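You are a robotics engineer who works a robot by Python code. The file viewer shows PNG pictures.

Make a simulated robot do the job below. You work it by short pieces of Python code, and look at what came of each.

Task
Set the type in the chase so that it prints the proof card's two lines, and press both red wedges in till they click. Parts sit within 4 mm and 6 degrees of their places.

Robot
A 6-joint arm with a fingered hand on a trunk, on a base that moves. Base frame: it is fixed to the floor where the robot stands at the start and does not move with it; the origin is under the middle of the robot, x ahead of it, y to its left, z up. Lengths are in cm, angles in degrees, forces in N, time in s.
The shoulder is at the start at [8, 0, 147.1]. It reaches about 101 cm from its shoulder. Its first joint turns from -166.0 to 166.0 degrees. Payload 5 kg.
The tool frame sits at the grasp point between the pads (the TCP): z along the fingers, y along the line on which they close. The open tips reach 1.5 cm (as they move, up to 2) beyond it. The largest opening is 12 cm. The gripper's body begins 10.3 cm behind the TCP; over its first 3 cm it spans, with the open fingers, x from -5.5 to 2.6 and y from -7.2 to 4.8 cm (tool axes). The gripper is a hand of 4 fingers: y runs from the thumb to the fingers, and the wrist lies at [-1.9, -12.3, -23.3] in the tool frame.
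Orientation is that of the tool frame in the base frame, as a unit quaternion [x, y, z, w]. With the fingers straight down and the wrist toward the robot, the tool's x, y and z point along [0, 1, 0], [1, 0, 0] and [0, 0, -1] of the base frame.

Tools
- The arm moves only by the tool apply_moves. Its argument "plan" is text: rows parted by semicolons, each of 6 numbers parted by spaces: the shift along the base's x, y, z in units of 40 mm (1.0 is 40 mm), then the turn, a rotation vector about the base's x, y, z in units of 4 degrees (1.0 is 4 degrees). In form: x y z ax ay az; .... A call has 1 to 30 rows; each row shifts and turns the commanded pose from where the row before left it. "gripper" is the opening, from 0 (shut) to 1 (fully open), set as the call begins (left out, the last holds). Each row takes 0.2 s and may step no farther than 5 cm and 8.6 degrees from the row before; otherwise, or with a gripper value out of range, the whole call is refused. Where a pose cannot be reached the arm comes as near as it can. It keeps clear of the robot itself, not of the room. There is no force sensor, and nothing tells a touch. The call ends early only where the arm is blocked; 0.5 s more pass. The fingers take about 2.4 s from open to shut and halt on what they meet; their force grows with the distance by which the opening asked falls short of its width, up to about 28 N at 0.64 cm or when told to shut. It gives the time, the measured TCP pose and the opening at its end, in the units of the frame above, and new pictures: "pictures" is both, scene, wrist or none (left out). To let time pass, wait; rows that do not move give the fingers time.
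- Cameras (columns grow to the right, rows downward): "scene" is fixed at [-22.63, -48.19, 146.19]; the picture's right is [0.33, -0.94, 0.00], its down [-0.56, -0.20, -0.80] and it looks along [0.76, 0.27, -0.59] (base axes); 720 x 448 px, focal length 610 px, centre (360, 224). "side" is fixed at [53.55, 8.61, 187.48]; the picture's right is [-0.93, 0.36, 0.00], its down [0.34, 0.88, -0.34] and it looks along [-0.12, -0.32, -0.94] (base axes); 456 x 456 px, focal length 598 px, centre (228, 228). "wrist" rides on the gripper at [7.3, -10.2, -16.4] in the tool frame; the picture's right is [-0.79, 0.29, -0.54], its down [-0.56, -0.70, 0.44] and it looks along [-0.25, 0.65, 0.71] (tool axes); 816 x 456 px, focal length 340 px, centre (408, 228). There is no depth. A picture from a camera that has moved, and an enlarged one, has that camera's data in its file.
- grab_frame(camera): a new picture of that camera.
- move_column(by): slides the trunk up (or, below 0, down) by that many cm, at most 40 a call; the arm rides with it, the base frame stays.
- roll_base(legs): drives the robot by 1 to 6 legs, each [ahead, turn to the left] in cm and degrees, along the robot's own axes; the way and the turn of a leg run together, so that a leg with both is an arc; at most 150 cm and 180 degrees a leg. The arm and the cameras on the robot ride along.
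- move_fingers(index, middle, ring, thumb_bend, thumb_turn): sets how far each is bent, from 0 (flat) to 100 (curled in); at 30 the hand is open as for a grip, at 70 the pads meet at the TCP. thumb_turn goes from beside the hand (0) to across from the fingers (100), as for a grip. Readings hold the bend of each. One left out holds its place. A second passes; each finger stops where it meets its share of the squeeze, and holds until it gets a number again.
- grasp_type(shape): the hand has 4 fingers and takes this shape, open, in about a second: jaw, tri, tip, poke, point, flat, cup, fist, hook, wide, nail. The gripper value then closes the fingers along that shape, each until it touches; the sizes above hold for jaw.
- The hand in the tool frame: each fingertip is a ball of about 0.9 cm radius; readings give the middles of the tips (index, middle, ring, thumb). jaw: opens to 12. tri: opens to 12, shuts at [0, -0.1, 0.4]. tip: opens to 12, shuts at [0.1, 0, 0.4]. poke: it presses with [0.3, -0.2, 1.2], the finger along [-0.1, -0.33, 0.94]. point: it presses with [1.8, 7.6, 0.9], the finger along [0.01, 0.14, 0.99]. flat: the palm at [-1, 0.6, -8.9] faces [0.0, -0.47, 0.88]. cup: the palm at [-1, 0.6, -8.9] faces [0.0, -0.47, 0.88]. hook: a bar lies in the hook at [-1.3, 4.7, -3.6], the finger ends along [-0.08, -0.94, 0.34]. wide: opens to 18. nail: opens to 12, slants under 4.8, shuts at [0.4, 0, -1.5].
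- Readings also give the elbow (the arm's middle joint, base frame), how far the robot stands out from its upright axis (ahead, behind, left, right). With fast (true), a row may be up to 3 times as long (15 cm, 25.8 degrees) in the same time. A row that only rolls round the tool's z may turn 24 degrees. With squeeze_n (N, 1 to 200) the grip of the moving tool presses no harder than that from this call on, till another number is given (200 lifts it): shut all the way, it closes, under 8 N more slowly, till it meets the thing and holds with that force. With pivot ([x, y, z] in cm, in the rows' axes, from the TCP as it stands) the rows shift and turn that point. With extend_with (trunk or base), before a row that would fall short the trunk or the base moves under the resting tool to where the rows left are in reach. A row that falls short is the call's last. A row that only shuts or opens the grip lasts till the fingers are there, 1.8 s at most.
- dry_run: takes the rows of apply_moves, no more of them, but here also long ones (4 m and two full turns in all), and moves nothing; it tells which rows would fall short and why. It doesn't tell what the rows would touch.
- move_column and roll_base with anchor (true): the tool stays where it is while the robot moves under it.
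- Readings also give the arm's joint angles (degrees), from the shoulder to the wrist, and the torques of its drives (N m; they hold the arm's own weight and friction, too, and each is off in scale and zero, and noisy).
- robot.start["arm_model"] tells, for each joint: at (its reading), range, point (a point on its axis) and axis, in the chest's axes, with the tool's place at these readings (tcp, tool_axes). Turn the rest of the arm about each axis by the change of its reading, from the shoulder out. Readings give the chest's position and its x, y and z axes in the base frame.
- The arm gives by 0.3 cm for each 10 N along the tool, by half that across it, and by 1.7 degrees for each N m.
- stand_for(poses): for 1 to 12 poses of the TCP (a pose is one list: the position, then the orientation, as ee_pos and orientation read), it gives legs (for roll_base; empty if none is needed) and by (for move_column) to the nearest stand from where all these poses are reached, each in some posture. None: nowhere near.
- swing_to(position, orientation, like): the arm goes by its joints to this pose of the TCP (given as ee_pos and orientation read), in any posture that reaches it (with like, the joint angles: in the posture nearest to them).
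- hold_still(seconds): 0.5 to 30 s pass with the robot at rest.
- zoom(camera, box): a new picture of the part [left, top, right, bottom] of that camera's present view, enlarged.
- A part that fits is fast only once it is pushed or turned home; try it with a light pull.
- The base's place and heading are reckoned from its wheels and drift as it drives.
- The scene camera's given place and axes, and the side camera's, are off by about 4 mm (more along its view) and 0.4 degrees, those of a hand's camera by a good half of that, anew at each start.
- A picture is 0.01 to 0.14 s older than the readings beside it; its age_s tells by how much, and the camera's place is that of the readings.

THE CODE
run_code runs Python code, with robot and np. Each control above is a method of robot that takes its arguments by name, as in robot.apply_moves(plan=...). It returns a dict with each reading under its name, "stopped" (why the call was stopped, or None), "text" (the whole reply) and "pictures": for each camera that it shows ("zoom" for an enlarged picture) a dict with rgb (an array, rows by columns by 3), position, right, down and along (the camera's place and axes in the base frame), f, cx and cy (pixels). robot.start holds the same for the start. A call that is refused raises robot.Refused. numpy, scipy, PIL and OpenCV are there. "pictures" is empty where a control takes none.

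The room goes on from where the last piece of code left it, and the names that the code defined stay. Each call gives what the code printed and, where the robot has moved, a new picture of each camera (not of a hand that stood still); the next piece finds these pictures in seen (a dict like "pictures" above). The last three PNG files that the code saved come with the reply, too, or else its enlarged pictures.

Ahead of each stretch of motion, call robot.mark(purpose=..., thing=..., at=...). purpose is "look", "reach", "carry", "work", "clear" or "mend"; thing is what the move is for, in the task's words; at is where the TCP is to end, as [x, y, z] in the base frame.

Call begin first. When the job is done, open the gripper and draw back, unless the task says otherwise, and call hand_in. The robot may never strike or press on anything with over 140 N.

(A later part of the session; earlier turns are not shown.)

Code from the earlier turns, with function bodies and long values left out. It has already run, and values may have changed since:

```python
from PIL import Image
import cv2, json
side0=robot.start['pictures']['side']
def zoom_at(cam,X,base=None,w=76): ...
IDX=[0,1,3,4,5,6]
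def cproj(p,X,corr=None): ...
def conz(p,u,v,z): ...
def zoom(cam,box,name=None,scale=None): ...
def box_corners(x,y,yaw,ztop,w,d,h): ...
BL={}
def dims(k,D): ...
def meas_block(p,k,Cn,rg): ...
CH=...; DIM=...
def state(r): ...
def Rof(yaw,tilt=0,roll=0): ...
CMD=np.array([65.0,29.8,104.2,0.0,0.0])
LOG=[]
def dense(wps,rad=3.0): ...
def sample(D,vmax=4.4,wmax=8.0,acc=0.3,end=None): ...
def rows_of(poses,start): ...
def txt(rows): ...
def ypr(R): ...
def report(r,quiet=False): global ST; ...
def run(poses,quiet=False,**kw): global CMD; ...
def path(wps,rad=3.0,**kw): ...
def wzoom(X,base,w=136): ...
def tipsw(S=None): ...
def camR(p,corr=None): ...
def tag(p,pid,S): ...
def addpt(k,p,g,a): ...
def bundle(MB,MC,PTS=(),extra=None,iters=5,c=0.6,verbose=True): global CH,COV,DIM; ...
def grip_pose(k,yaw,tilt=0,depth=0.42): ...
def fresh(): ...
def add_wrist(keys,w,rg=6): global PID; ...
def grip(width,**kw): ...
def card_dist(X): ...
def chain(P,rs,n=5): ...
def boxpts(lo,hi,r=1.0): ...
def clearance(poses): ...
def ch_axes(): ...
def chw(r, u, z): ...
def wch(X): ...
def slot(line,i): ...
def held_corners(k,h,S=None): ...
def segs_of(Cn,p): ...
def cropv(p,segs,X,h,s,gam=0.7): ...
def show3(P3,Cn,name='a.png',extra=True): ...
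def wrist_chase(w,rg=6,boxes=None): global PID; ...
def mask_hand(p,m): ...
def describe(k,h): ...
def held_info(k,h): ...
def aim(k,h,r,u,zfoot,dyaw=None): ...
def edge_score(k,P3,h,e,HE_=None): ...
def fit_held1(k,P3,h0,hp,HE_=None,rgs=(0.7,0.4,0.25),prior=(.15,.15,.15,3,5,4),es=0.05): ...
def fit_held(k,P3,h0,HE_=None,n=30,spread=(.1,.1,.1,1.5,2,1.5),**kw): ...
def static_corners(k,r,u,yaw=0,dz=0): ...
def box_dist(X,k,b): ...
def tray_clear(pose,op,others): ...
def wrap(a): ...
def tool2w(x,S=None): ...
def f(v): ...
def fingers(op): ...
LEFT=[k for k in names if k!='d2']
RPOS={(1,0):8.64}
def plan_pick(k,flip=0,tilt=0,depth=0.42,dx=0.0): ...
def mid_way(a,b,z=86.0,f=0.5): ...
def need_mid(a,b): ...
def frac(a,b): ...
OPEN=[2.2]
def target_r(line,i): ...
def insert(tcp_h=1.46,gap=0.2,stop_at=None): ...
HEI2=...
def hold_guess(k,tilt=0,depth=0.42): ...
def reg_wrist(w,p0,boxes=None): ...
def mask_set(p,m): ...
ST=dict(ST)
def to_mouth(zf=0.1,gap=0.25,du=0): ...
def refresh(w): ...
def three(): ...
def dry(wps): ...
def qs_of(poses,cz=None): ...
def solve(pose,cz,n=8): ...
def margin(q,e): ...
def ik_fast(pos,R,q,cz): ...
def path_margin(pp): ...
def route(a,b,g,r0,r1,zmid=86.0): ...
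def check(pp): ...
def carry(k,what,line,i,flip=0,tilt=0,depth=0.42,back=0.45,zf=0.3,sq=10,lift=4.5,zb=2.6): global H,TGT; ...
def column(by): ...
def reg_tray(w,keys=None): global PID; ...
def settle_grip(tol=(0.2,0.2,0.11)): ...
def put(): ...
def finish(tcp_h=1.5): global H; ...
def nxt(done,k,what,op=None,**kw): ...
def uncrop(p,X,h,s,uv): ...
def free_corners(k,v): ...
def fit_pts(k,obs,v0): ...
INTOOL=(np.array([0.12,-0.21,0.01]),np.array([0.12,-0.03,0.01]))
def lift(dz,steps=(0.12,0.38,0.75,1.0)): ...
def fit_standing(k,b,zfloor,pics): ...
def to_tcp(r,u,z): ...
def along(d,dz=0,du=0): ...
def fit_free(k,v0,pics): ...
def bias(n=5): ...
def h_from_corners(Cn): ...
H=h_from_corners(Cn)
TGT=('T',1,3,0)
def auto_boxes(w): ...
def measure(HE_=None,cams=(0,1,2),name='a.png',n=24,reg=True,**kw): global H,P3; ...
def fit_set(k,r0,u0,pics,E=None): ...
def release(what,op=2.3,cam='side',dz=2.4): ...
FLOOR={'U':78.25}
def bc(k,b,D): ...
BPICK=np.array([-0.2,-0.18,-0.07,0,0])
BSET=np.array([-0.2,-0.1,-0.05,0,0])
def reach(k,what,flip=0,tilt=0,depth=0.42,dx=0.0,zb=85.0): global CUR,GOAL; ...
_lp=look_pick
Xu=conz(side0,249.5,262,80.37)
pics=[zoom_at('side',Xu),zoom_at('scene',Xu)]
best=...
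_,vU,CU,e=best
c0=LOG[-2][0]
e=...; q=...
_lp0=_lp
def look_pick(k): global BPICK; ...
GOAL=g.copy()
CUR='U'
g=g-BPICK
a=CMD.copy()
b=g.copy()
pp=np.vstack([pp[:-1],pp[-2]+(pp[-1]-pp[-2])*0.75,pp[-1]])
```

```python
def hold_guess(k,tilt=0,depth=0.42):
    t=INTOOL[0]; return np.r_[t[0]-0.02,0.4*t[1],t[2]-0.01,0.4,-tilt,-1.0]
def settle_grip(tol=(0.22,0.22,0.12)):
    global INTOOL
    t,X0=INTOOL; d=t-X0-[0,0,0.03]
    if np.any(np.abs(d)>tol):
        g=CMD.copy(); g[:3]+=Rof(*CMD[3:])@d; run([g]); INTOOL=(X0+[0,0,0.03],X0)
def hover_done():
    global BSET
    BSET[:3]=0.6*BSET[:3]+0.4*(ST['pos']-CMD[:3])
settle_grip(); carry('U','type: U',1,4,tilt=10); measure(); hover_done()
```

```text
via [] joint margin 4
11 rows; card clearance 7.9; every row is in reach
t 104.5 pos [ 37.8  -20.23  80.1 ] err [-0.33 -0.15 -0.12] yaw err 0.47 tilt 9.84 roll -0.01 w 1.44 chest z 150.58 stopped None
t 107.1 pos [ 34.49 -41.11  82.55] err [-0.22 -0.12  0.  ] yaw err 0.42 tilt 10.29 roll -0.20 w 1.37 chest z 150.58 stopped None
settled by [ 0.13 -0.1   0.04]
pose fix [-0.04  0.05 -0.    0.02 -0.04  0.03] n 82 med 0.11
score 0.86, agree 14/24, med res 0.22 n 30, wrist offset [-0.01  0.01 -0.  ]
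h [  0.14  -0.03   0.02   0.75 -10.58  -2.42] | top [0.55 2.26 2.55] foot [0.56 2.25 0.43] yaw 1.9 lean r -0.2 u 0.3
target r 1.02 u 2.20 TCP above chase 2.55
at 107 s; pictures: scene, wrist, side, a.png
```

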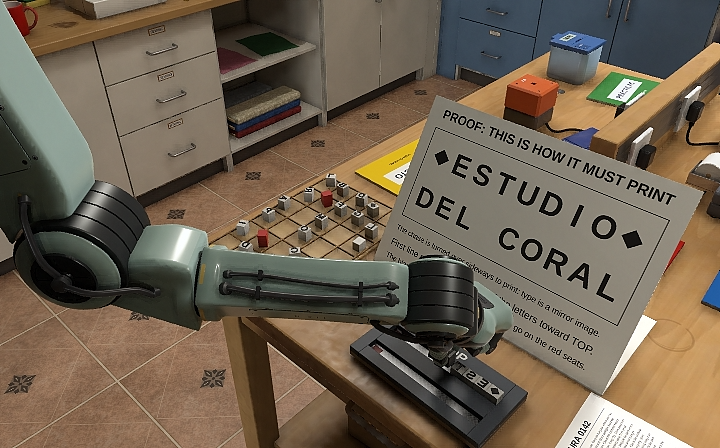

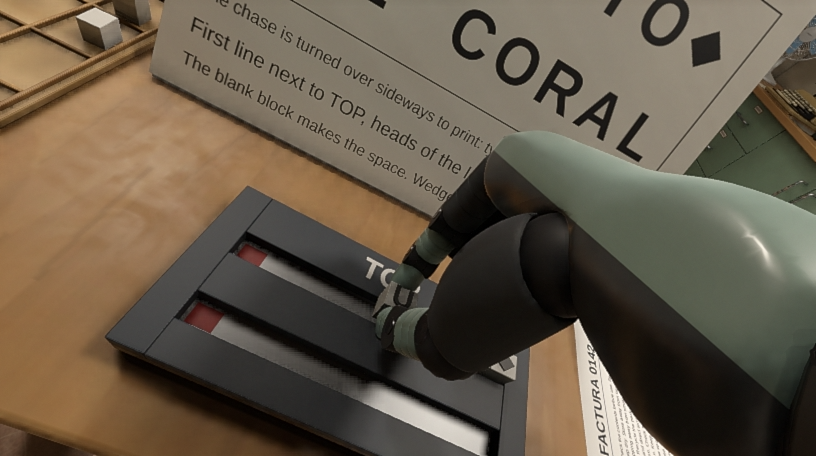

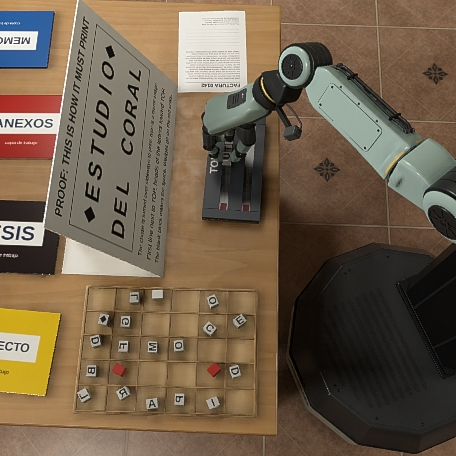

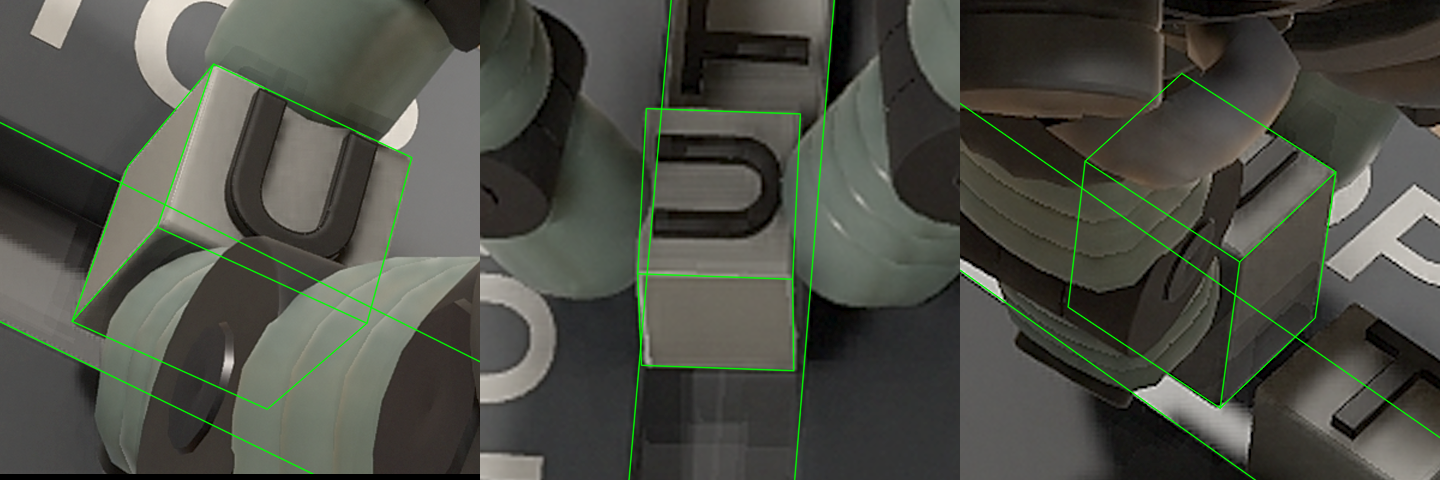

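```python
def put(cams=(0,1,2),E=None):
    insert(tcp_h=1.47); measure(E or HEI2,cams,spread=(.08,.06,.06,1,1,1),n=15)
put()
```

```text
t 108.3 pos [ 34.34 -41.57  81.5 ] err [-0.12 -0.18  0.03] yaw err 0.46 tilt 9.96 roll 0.27 w 1.36 chest z 150.58 stopped None
settled by [0.14 0.13 0.08]
pose fix [-0.09 -0.07 -0.01 -0.02 -0.06  0.05] n 75 med 0.18
score 0.86, agree 11/15, med res 0.13 n 26, wrist offset [0. 0. 0.]
h [  0.14  -0.02   0.02   2.23 -10.88  -2.34] | top [0.95 2.26 1.53] foot [ 0.98  2.18 -0.59] yaw 0.5 lean r -0.7 u 2.2
target r 1.02 u 2.20 TCP above chase 1.53
at 108 s; pictures: scene, wrist, side, a.png
```

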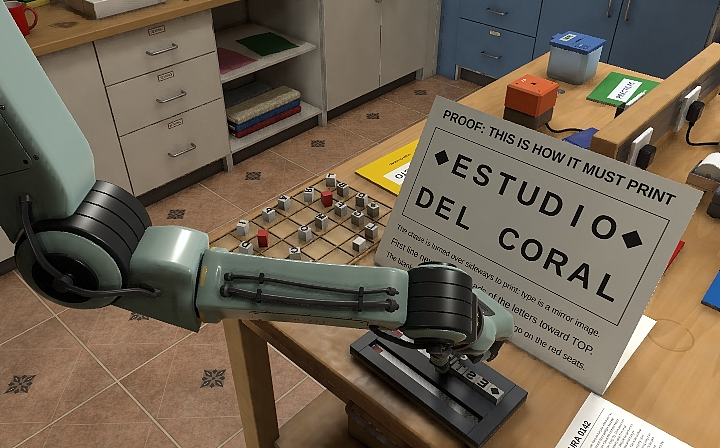

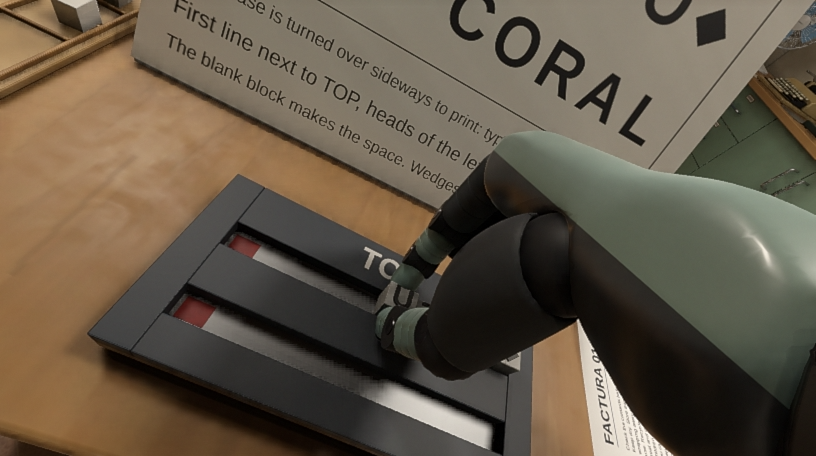

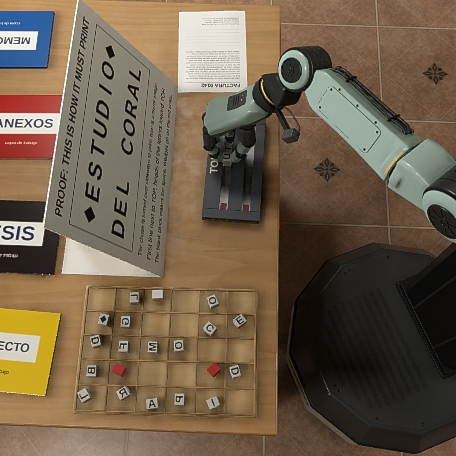

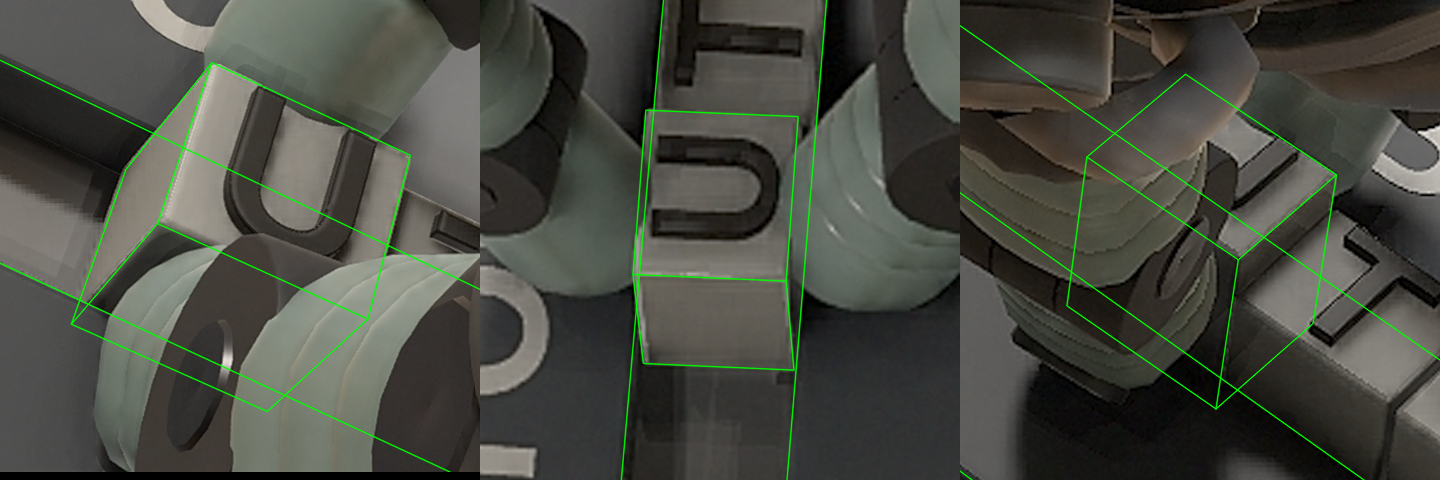

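```python
def check_tray(keys=None):
    """compare the sorts left in the tray with the first pictures"""
    s=robot.grab_frame(camera='side')['pictures']['side']; bad=[]
    for k in keys or LEFT:
        u,v=cproj(side0,BL[k][[0,1,3]]); u=int(u); v=int(v)
        A=side0['rgb'][v-8:v+9,u-8:u+9].astype(float); B=s['rgb'][v-8:v+9,u-8:u+9].astype(float)
        c=np.corrcoef(A.ravel(),B.ravel())[0,1]
        if c<0.9: bad.append((k,round(c,2)))
    print('tray differs at',bad); return bad
def reach(k,what,flip=0,tilt=0,depth=0.42,dx=0.0,zb=85.0,hover=0):
    global CUR,GOAL
    assert k not in [b[0] for b in check_tray()]
    g,op=plan_pick(k,flip,tilt,depth,dx); CUR=k
    GOAL=g.copy(); g=g-BPICK; g[2]+=hover
    b=g.copy(); b[2]=zb
    a=CMD+(b-CMD)*0.08; a[2]=max(CMD[2]+1.2,85.2)
    pp=route(a,b,g,2.0,2.2 if zb>84.5 else 1.2); check(pp)
    robot.mark(purpose='reach',thing=what,at=list(GOAL[:3]))
    kw={} if abs(op-OPEN[0])<0.25 else {'gripper':op/12}
    if kw: OPEN[0]=op
    run(pp,**kw)
def down_from_hover(k):
    """measure from just above the sort, then sink onto it"""
    w=fresh(); refresh(w); e,keys=reg_tray(w); pos=ST['pos']+e[:3]; d=GOAL[:3]-pos+[0,0,0.03]; print('hover fix',e.round(2),keys,'to go',d.round(2))
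    g=CMD.copy(); g[:3]+=d; x=np.array([1,1,0,0,0]); z=np.array([0,0,1,0,0])
    run([CMD+(g-CMD)*(x*a+z*b) for a,b in [(1,0.12),(1,0.4),(1,0.72),(1,0.92),(1,1)]])
def nxt(done,k,what,cam='side',op=None,**kw):
    g,o=plan_pick(k,**{a:b for a,b in kw.items() if a not in('zb','hover')})
    finish(1.47); release(done,op or max(o,2.1),cam)
    if o<2.2 and 'hover' not in kw: kw['hover']=2.0
    reach(k,what,**kw)
    if kw.get('hover'): down_from_hover(k)
    return look_pick(k)
w=nxt('type: U','D2','type: D of line one',op=1.98)
```

```text
D2 open 1.95 dy -0.12 clear 0.04 [(0.04, 'w1'), (2.55, 'I')]
t 109.6 pos [ 34.32 -41.59  81.48] err [-0.14 -0.2   0.01] yaw err 0.45 tilt 9.80 roll 0.23 w 2.1 chest z 150.58 stopped None
t 110.7 pos [ 34.29 -41.51  83.72] err [-0.17 -0.12 -0.15] yaw err 0.46 tilt 9.86 roll 0.33 w 2.0 chest z 150.58 stopped None
set U [ 0.94  2.18  0.06 -0.  ] res 0.36
tray differs at []
D2 open 1.95 dy -0.12 clear 0.04 [(0.04, 'w1'), (2.55, 'I')]
via [[43.0, -22.0, 86.0, -11.0, 3.0]] joint margin 3
14 rows; card clearance 8.8; every row is in reach
t 113.8 pos [47.84 -2.41 83.04] err [-0.18 -0.16  0.02] yaw err 0.43 tilt -0.24 roll -0.09 w 2.0 chest z 150.58 stopped None
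hover fix [0. 0. 0. 0. 0. 0.] [] to go [-0.05 -0.07 -1.94]
t 115.1 pos [47.69 -2.27 80.94] err [-0.28  0.05 -0.13] yaw err 0.43 tilt -0.08 roll -0.08 w 2.0 chest z 150.58 stopped None
pose fix [0. 0. 0. 0. 0. 0.] [] 
sort top in tool [0.1  0.18 0.06] wanted [0.08 0.12 0.  ] model shift [ 0.01  0.01 -0.86] tips [[0.13, 1.93, 0.47], [-0.04, -1.96, 0.39]]
strong edges 11
at 115 s; pictures: scene, wrist, side, r.png, a.png
```

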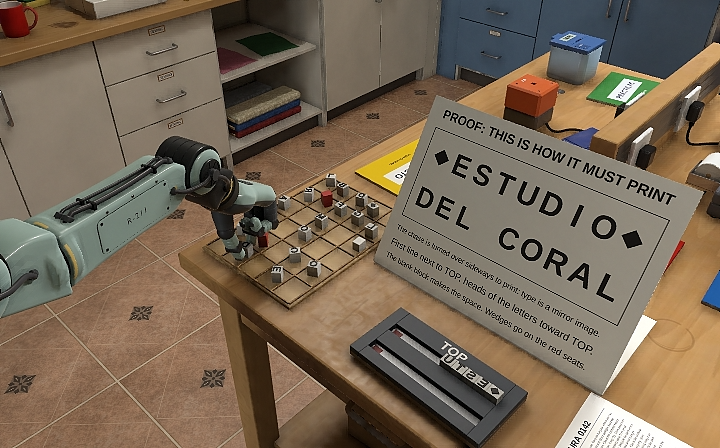

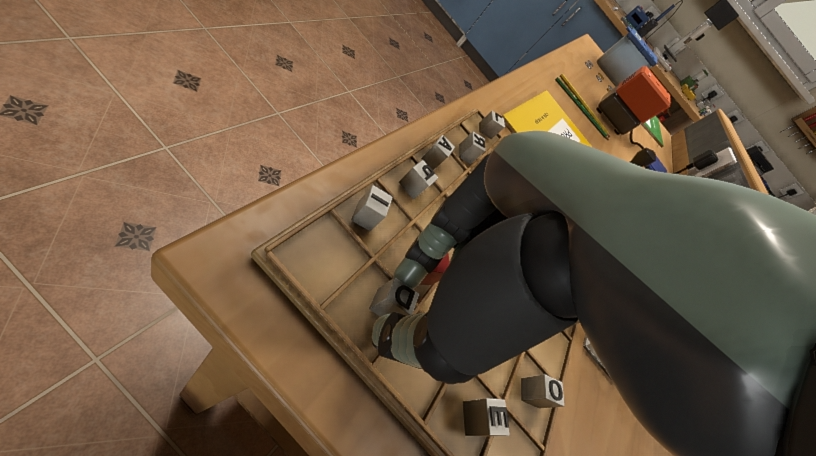

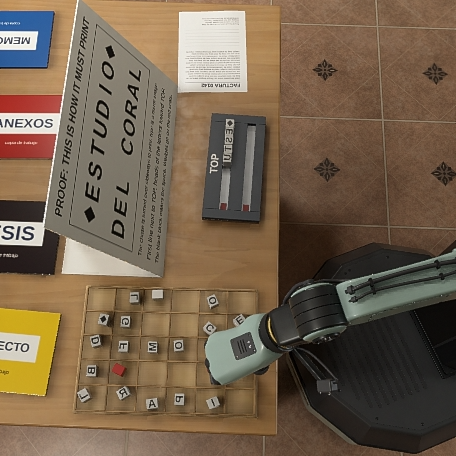

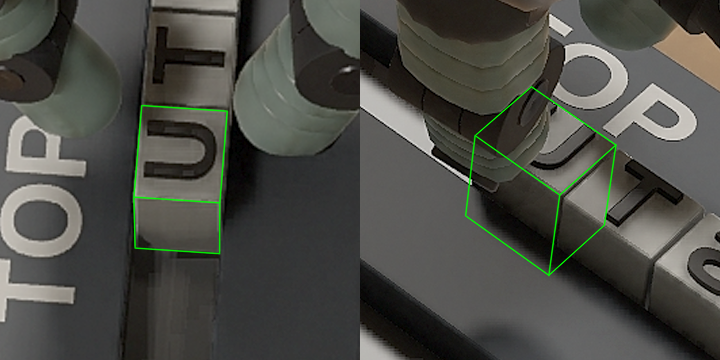

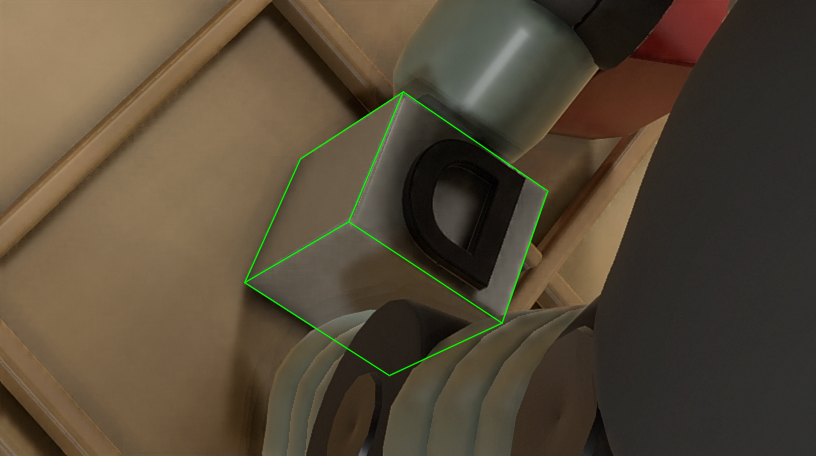

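```python
HP=np.array([(388,262),(420,210),(482,146),(508,125),(562,127),(682,170),(816,204),(816,456),(660,456),(605,383),(576,331),(532,350),(467,397),(417,383),(364,353),(364,296)],np.float32)
def in_hand(uv,m=0): return np.array([cv2.pointPolygonTest(HP,(float(u),float(v)),True)>-m for u,v in np.atleast_2d(uv)])
_rt=reg_tray
def reg_tray(w,keys=None):
    keys=[]
    for k in LEFT:
        if k==CUR: continue
        uv=cproj(w,bc(k,BL[k],DIM)); d=(BL[k][[0,1,3]]-w['position'])@w['along']
        if d>5 and uv.min()>5 and uv[:,1].max()<450 and uv[:,0].max()<810 and not in_hand(uv).any(): keys.append((d,k))
    return _rt(w,[k for d,k in sorted(keys)[:5]])
def target_r(line,i):
    return slot(line,i)[0] if i==0 else min(RPOS[(line,i-1)]-1.86,slot(line,i)[0]+0.12)
settle_grip(); carry('D2','type: D of line one',1,5); measure(); hover_done()
```

```text
via [[48.0, -18.0, 86.0, -13.0, 0.0]] joint margin 4
15 rows; card clearance 7.6; every row is in reach
t 116.4 pos [47.67 -2.27 80.92] err [-0.3   0.05 -0.15] yaw err 0.43 tilt -0.08 roll -0.08 w 1.24 chest z 150.58 stopped None
t 119.7 pos [ 35.11 -39.45  82.45] err [-0.36 -0.27 -0.08] yaw err 0.55 tilt 0.10 roll -0.06 w 1.24 chest z 150.58 stopped None
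settled by [0.19 0.18 0.07]
pose fix [-0.06 -0.08  0.08  0.01 -0.06  0.  ] n 70 med 0.45
score 0.82, agree 15/24, med res 0.22 n 37, wrist offset [-0.02 -0.02  0.01]
h [ 0.19  0.1   0.06  0.71 -0.49 -0.39] | top [-1.41  2.21  2.5 ] foot [-1.4   2.19  0.37] yaw -0.0 lean r -0.2 u 0.6
target r -0.92 u 2.20 TCP above chase 2.56
at 120 s; pictures: scene, wrist, side, a.png
```

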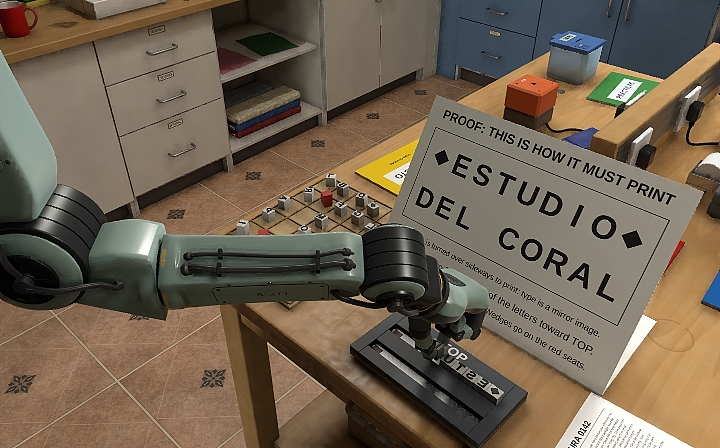

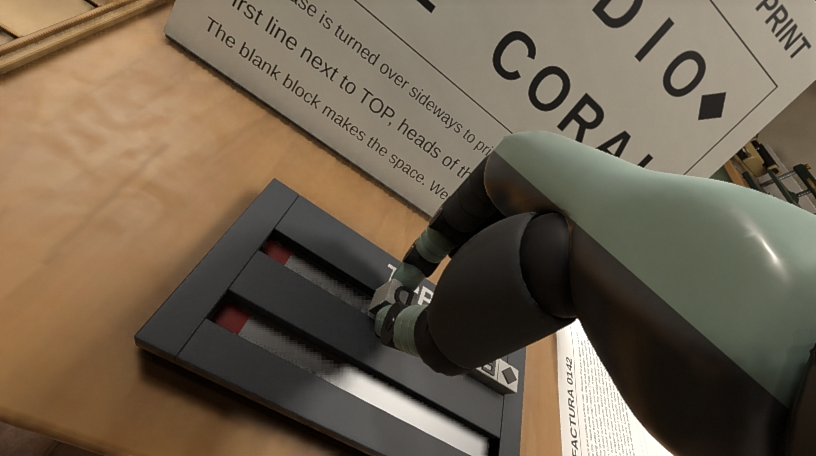

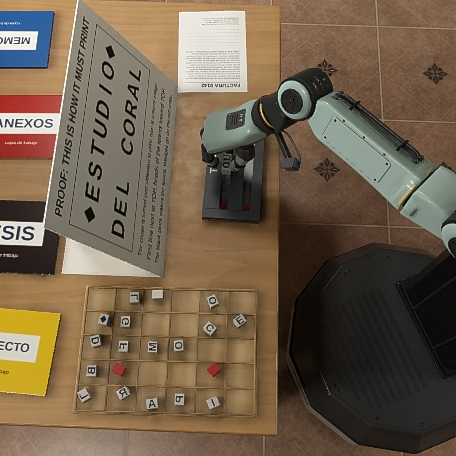

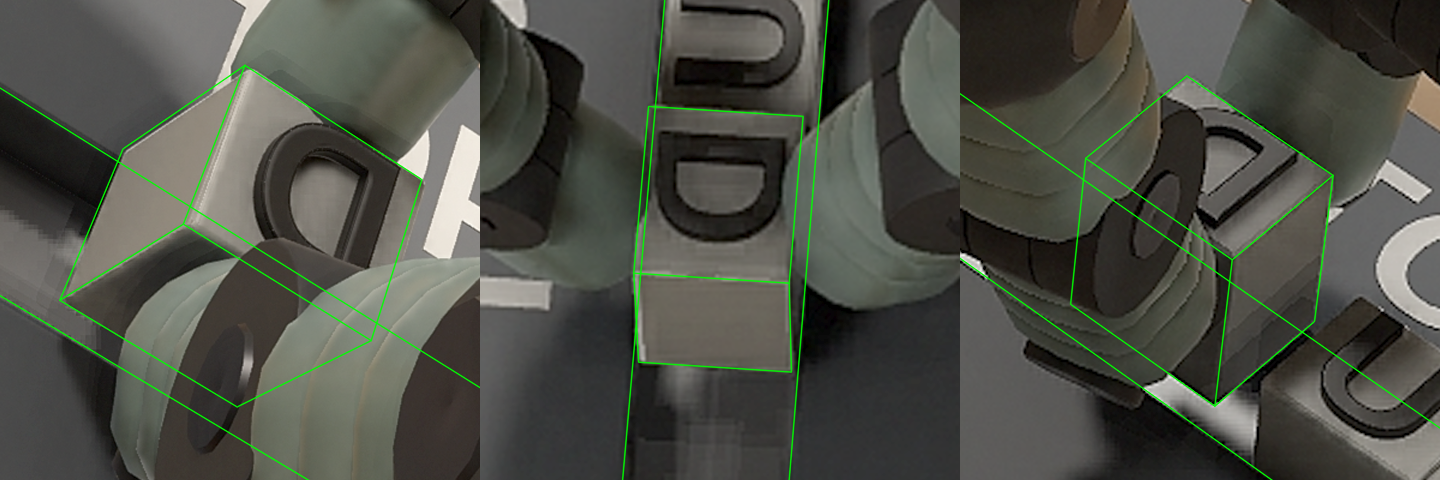

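```python
def seated_ok():
    t,b,yaw=held_info(TGT[0],H); rr=target_r(*TGT[1:3])
    ok=b[2]<-0.4 and abs(b[0]-rr)<0.25 and abs(t[0]-b[0])<0.15
    if not ok: raise RuntimeError('not seated as expected')
put(); seated_ok()
import shutil; shutil.copy('a.png','p.png')
w=nxt('type: D of line one','I','type: I')
```

```text
t 120.8 pos [ 35.11 -39.66  81.51] err [-0.16 -0.04  0.07] yaw err 0.55 tilt 0.13 roll -0.22 w 1.23 chest z 150.68 stopped None
settled by [ 0.1  -0.06  0.13]
pose fix [-0.01  0.02 -0.    0.   -0.01  0.  ] n 64 med 0.21
score 0.84, agree 10/15, med res 0.23 n 26, wrist offset [-0.   -0.01  0.01]
h [ 0.18  0.05  0.05  1.19 -0.33 -0.56] | top [-1.07  2.27  1.55] foot [-1.07  2.23 -0.57] yaw 0.1 lean r -0.1 u 0.9
target r -0.92 u 2.20 TCP above chase 1.60
I open 2.3 dy 0.00 clear 0.36 [(1.15, 'w1'), (3.02, 'P')]
t 121.5 pos [ 35.03 -39.74  81.51] err [-0.17  0.02  0.2 ] yaw err 0.65 tilt 0.23 roll -0.28 w 1.23 chest z 150.67 stopped None
t 123.0 pos [ 35.1  -39.9   81.47] err [-0.1  -0.14  0.16] yaw err 0.45 tilt 0.10 roll -0.06 w 2.48 chest z 150.67 stopped None
t 124.3 pos [ 35.1 -39.9  83.6] err [-0.1  -0.14 -0.11] yaw err 0.45 tilt 0.16 roll 0.04 w 2.24 chest z 150.6 stopped None
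set D2 [-0.95  2.2   0.27  0.  ] res 0.31
tray differs at []
I open 2.3 dy 0.00 clear 0.36 [(1.15, 'w1'), (3.02, 'P')]
via [] joint margin 9
16 rows; card clearance 8.6; every row is in reach
t 128.0 pos [53.24  1.27 80.9 ] err [-0.29 -0.05 -0.12] yaw err 0.19 tilt -0.12 roll -0.11 w 2.25 chest z 150.6 stopped None
pose fix [ 0.06 -0.03  0.06  0.01  0.01  0.01] ['A', 'P', 'R', 'w2', 'B'] 
sort top in tool [ 0.21 -0.08  0.04] wanted [0.08 0.   0.  ] model shift [0.01 0.01 0.12] tips [[0.1, 2.03, 0.54], [-0.05, -2.11, 0.32]]
strong edges 12
at 128 s; pictures: scene, wrist, side, p.png, r.png, a.png
```

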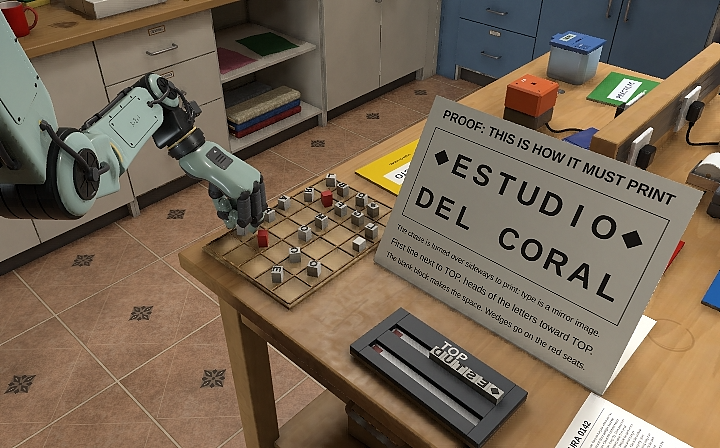

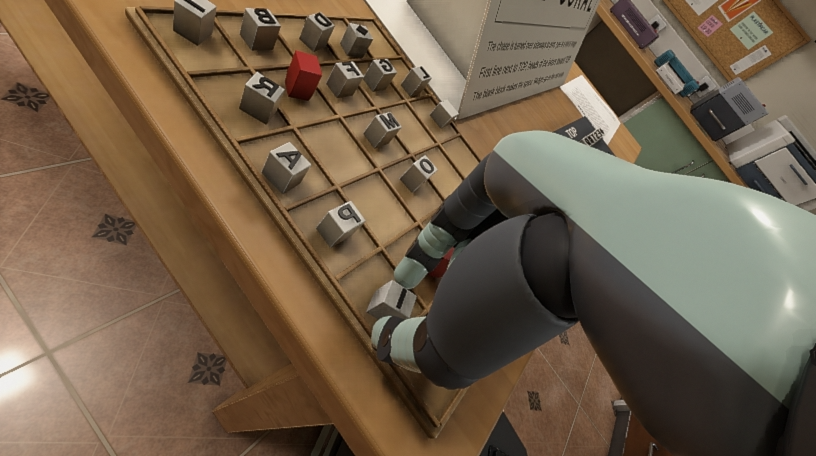

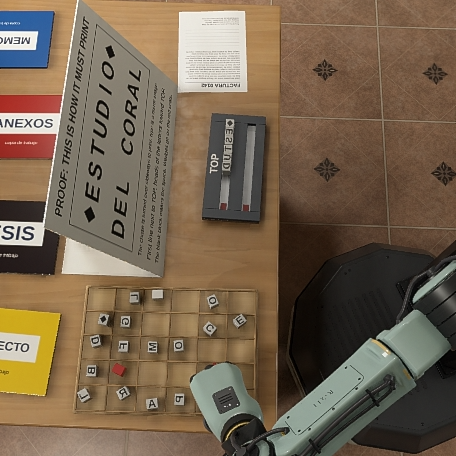

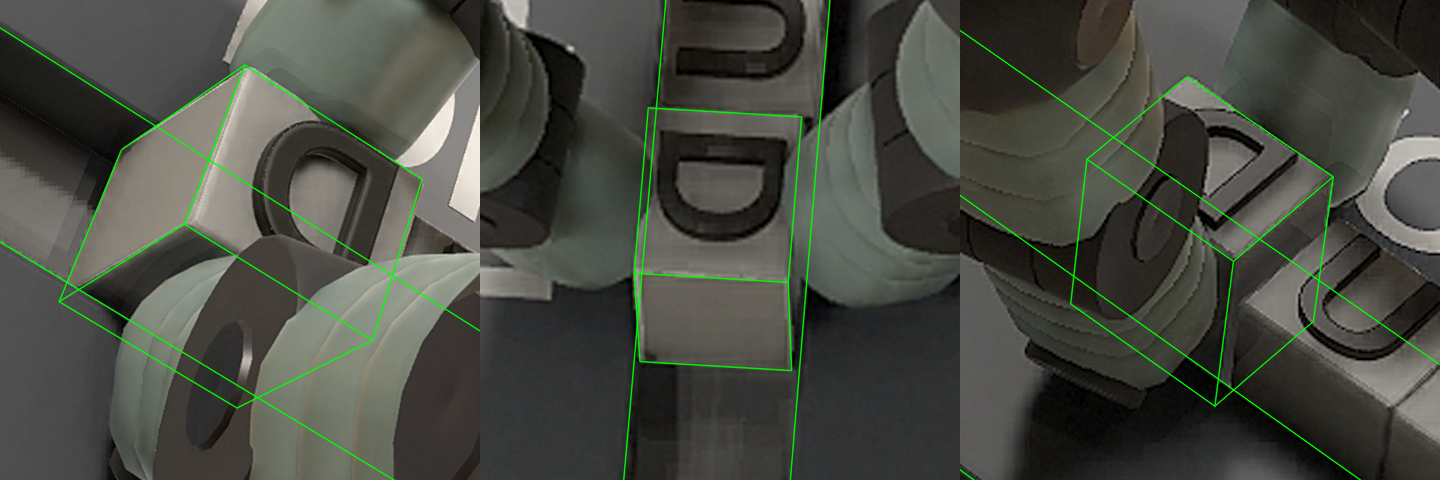

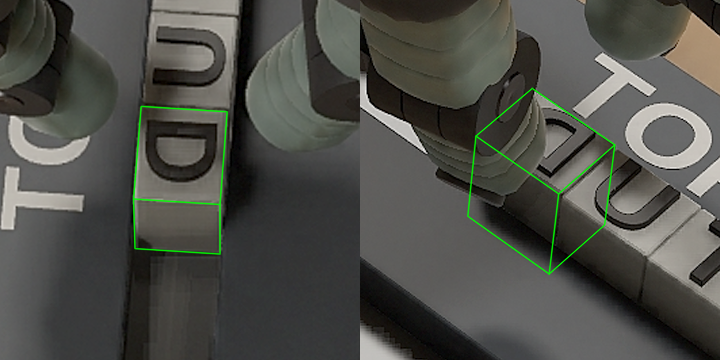

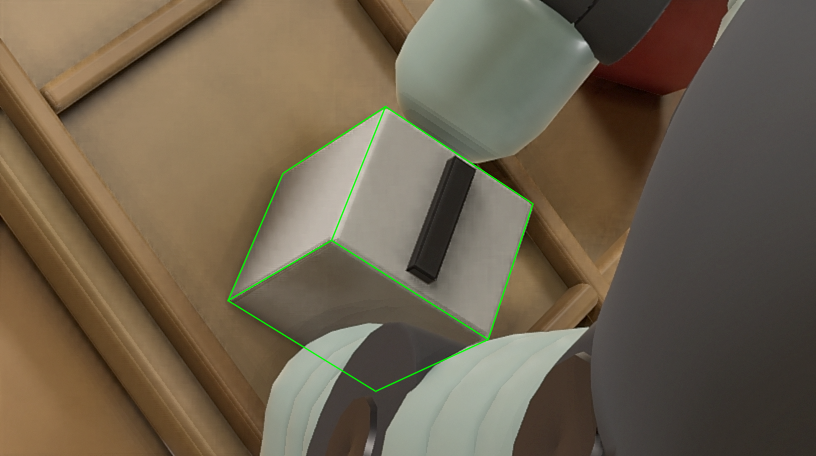

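```python
def insert(tcp_h=1.6,gap=0.2,stop_at=None):
    k,line,i,flip=TGT; t,b,yaw=held_info(k,H); rr=target_r(line,i); uu=slot(line,i)[1]
    dy=0 if abs(yaw)<0.7 else -yaw*0.8
    zend=max(b[2]-(ST['pos'][2]-CH[3]-tcp_h),-0.85)
    r0=min(b[0]+0.15,rr-gap)
    g1=aim(k,H,r0,uu,min(b[2],0.2),dy); g2=aim(k,H,rr-gap,uu,-0.05,dy); g3=aim(k,H,rr-gap*0.7,uu,zend*0.6,dy); g4=aim(k,H,rr+0.02,uu,zend*0.8,dy); g5=aim(k,H,rr+0.02,uu,zend,dy)
    big=abs(b[1]-uu)>0.05 or abs(yaw)>1.5
    run([g1]+([g1*0.7+g2*0.3] if big else [])+[g2,g3,g4,g5])
def put(cams=(0,1,2),E=None):
    insert(); measure(E or HEI2,cams,'p.png',spread=(.08,.06,.06,1,1,1),n=15)
def finish(tcp_h=1.6):
    k,line,i,flip=TGT; t,b,yaw=held_info(k,H); rr=target_r(line,i); dz=ST['pos'][2]-CH[3]-1.6; m=(t[0]+b[0])/2
    if rr-m>0.1 or dz>0.17:
        g=CMD.copy(); g[:3]+=ch_axes()[0]*max(0,rr-m); g[2]-=max(0,min(dz,b[2]+0.88)) if dz>0.1 else 0; run([g])
def seated_ok():
    t,b,yaw=held_info(TGT[0],H); rr=target_r(*TGT[1:3])
    ok=b[2]<-0.33 and abs(b[0]-rr)<0.25 and abs(t[0]-b[0])<0.15
    if not ok: raise RuntimeError('not seated as expected')
settle_grip(); carry('I','type: I',1,6); measure(); hover_done()
```

```text
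via [] joint margin 9
16 rows; card clearance 7.7; every row is in reach
t 129.3 pos [53.25  1.28 80.88] err [-0.28 -0.04 -0.14] yaw err 0.19 tilt -0.12 roll -0.11 w 1.08 chest z 150.6 stopped None
t 133.0 pos [ 36.15 -37.73  82.44] err [-0.21 -0.14 -0.03] yaw err -0.12 tilt 0.04 roll -0.16 w 1.08 chest z 150.6 stopped None
settled by [ 0.02 -0.1   0.06]
pose fix [ 0.01  0.04  0.03  0.01 -0.08  0.02] n 62 med 0.33
score 0.82, agree 8/24, med res 0.21 n 38, wrist offset [-0.01  0.   -0.01]
h [ 0.23 -0.11 -0.02  2.19 -1.03 -3.15] | top [-3.28  2.18  2.51] foot [-3.25  2.11  0.39] yaw 2.1 lean r -0.8 u 2.0
target r -2.81 u 2.20 TCP above chase 2.49
at 133 s; pictures: scene, wrist, side, a.png
```

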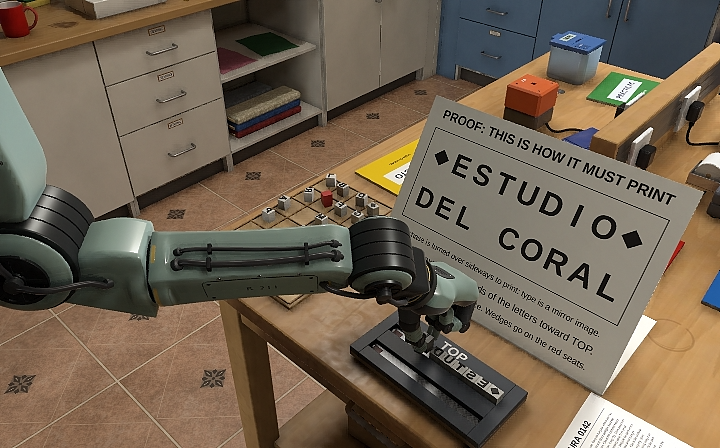

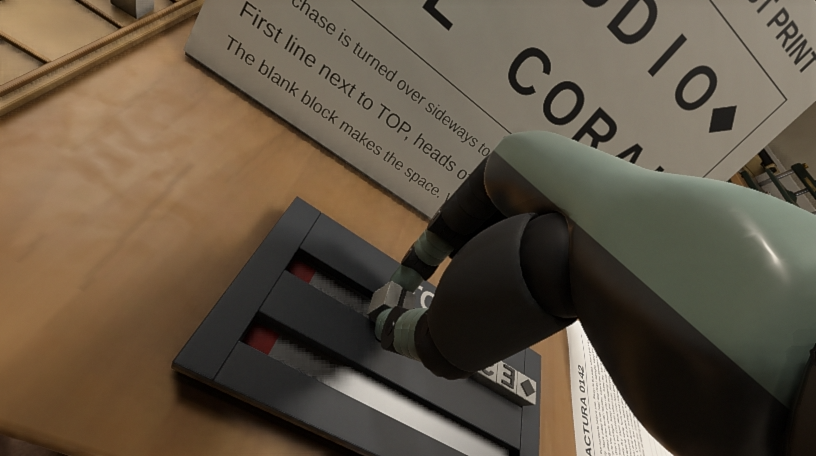

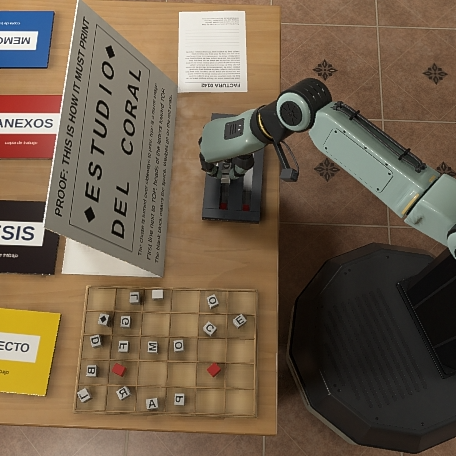

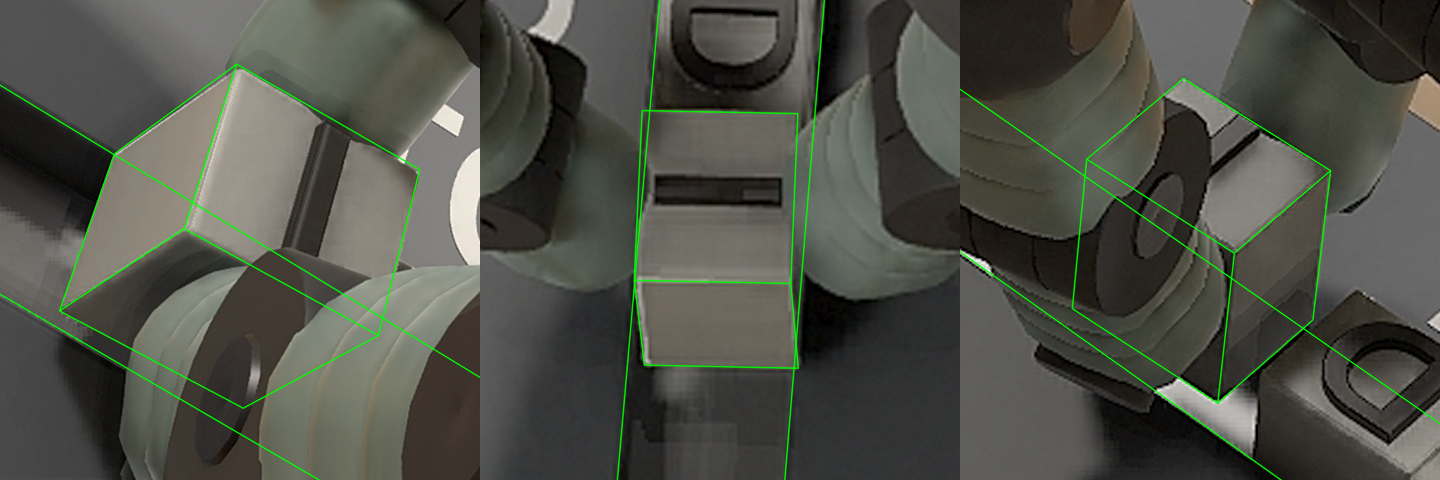

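```python
put(); seated_ok()
w=nxt('type: I','O1','type: O of line one')
```

```text
t 134.5 pos [ 35.9  -38.14  81.59] err [-0.32 -0.1   0.01] yaw err 0.24 tilt 0.20 roll -0.12 w 0.94 chest z 150.6 stopped None
settled by [0.05 0.01 0.06]
pose fix [ 0.   -0.04  0.1   0.06 -0.11 -0.12] n 51 med 0.20
score 0.83, agree 9/15, med res 0.26 n 25, wrist offset [-0.04 -0.04  0.02]
h [ 0.28 -0.09  0.09 -0.26 -0.89 -0.92] | top [-2.87  2.16  1.62] foot [-2.85  2.18 -0.51] yaw -1.6 lean r -0.7 u -0.3
target r -2.81 u 2.20 TCP above chase 1.70
O1 open 2.3 dy 0.00 clear 0.36 [(2.16, 'C'), (3.56, 'E2')]
t 136.2 pos [ 35.9  -38.14  81.61] err [-0.32 -0.1   0.03] yaw err 0.24 tilt 0.20 roll -0.12 w 2.16 chest z 150.6 stopped None
t 137.3 pos [ 35.91 -38.14  83.83] err [-0.31 -0.1  -0.15] yaw err 0.24 tilt 0.04 roll -0.16 w 2.03 chest z 150.6 stopped None
set I [-2.87  2.17  0.26 -0.  ] res 0.34
tray differs at []
O1 open 2.3 dy 0.00 clear 0.36 [(2.16, 'C'), (3.56, 'E2')]
via [] joint margin 18
11 rows; card clearance 6.4; every row is in reach
t 139.9 pos [ 47.16 -15.53  80.88] err [-0.29 -0.11 -0.12] yaw err 0.36 tilt -0.08 roll 0.08 w 2.02 chest z 150.6 stopped None
pose fix [-0.03 -0.11  0.03 -0.06 -0.05  0.  ] ['E2', 'w1', 'C', 'O2', 'P'] 
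sort top in tool [ 0.05 -0.01  0.01] wanted [0.08 0.   0.  ] model shift [ 0.    0.   -0.73] tips [[0.06, 1.97, 0.54], [0.0, -2.27, 0.42]]
strong edges 9
at 140 s; pictures: scene, wrist, side, p.png, r.png, a.png
```

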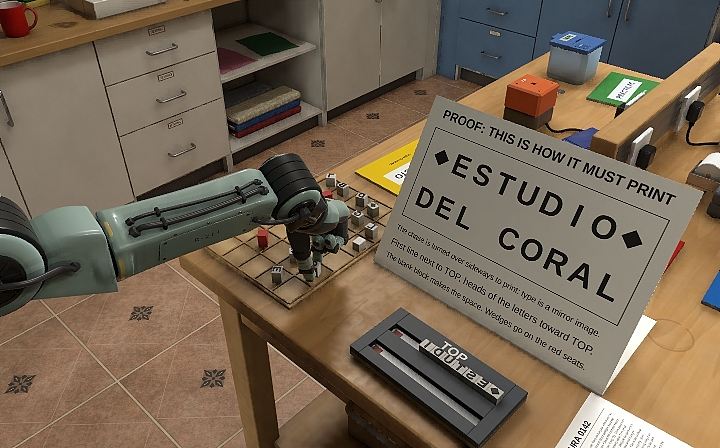

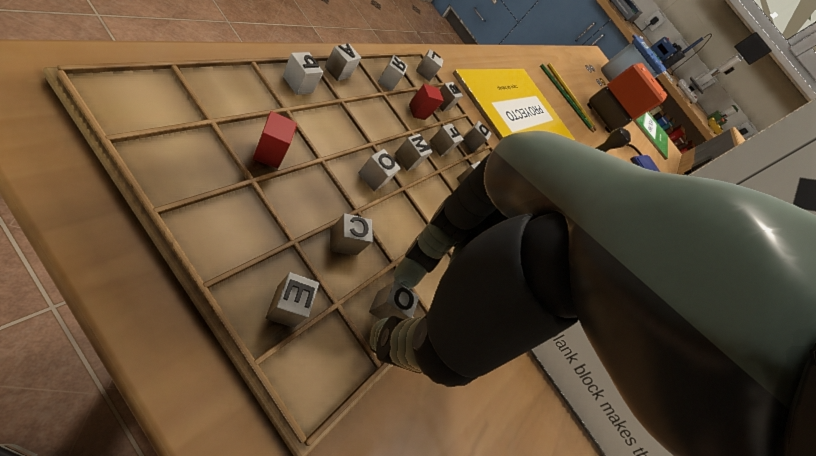

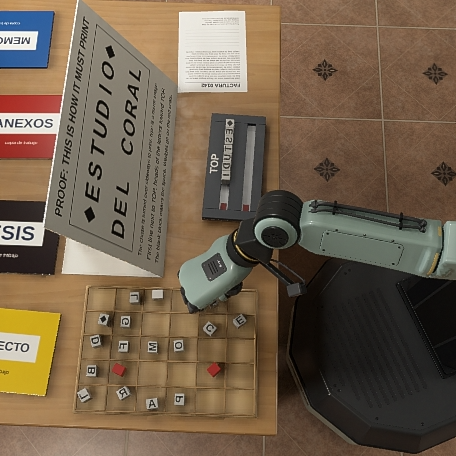

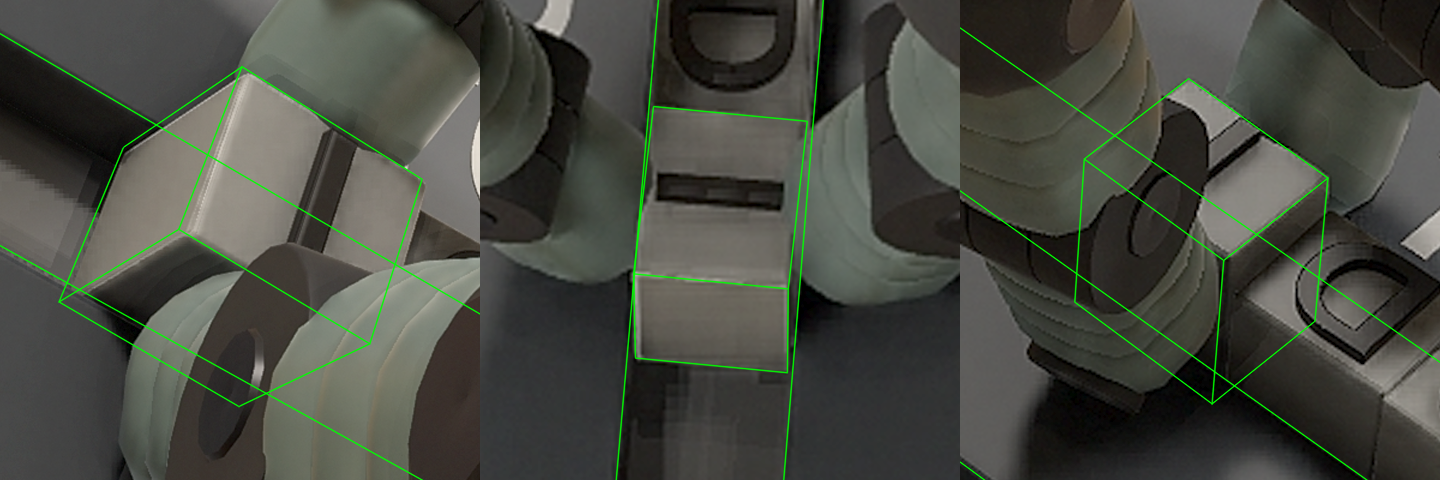

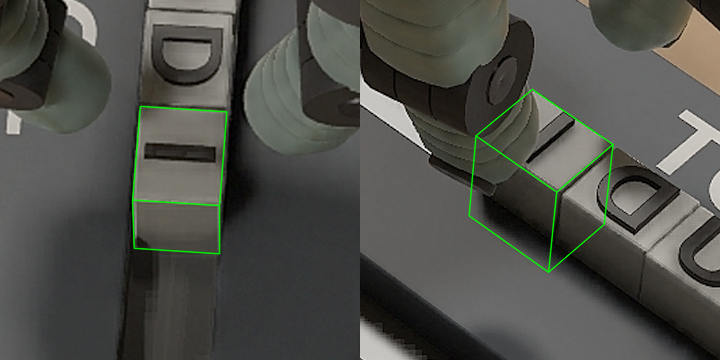

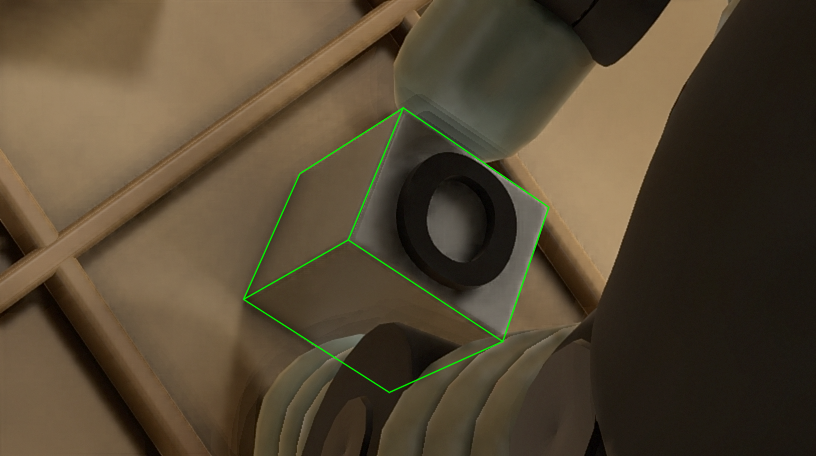

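```python
def insert(tcp_h=1.58,gap=0.2,stop_at=None):
    k,line,i,flip=TGT; t,b,yaw=held_info(k,H); rr=target_r(line,i); uu=slot(line,i)[1]
    dy=0 if abs(yaw)<0.9 else -yaw*0.55
    zend=max(b[2]-(ST['pos'][2]-CH[3]-tcp_h),-0.85)
    r0=min(b[0]+0.15,rr-gap)
    g1=aim(k,H,r0,uu,min(b[2],0.2),dy); g2=aim(k,H,rr-gap,uu,-0.05,dy); g3=aim(k,H,rr-gap*0.7,uu,zend*0.6,dy); g4=aim(k,H,rr+0.04,uu,zend*0.8,dy); g5=aim(k,H,rr+0.04,uu,zend,dy)
    big=abs(b[1]-uu)>0.05 or abs(yaw)>1.5
    run([g1]+([g1*0.7+g2*0.3] if big else [])+[g2,g3,g4,g5])
def bring(k,what,line,i,E=None,cams=(0,1,2),**kw):
    settle_grip(); carry(k,what,line,i,**kw); measure(E,cams); hover_done()
bring('O1','type: O of line one',1,7)
```

```text
via [] joint margin 17
11 rows; card clearance 6.8; every row is in reach
t 141.2 pos [ 47.14 -15.52  80.87] err [-0.31 -0.1  -0.13] yaw err 0.36 tilt -0.08 roll 0.08 w 0.94 chest z 150.6 stopped None
Traceback (most recent call last):
  File "code70", line 12, in <module>
    bring('O1','type: O of line one',1,7)
    ~~~~~^^^^^^^^^^^^^^^^^^^^^^^^^^^^^^^^
  File "code70", line 11, in bring
    settle_grip(); carry(k,what,line,i,**kw); measure(E,cams); hover_done()
                   ~~~~~^^^^^^^^^^^^^^^^^^^^
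  File "code39", line 62, in carry
    assert 1.0<ST['w']<1.7, 'grip width'
           ^^^^^^^^^^^^^^^
AssertionError: grip width
at 141 s; pictures: scene, wrist, side
```

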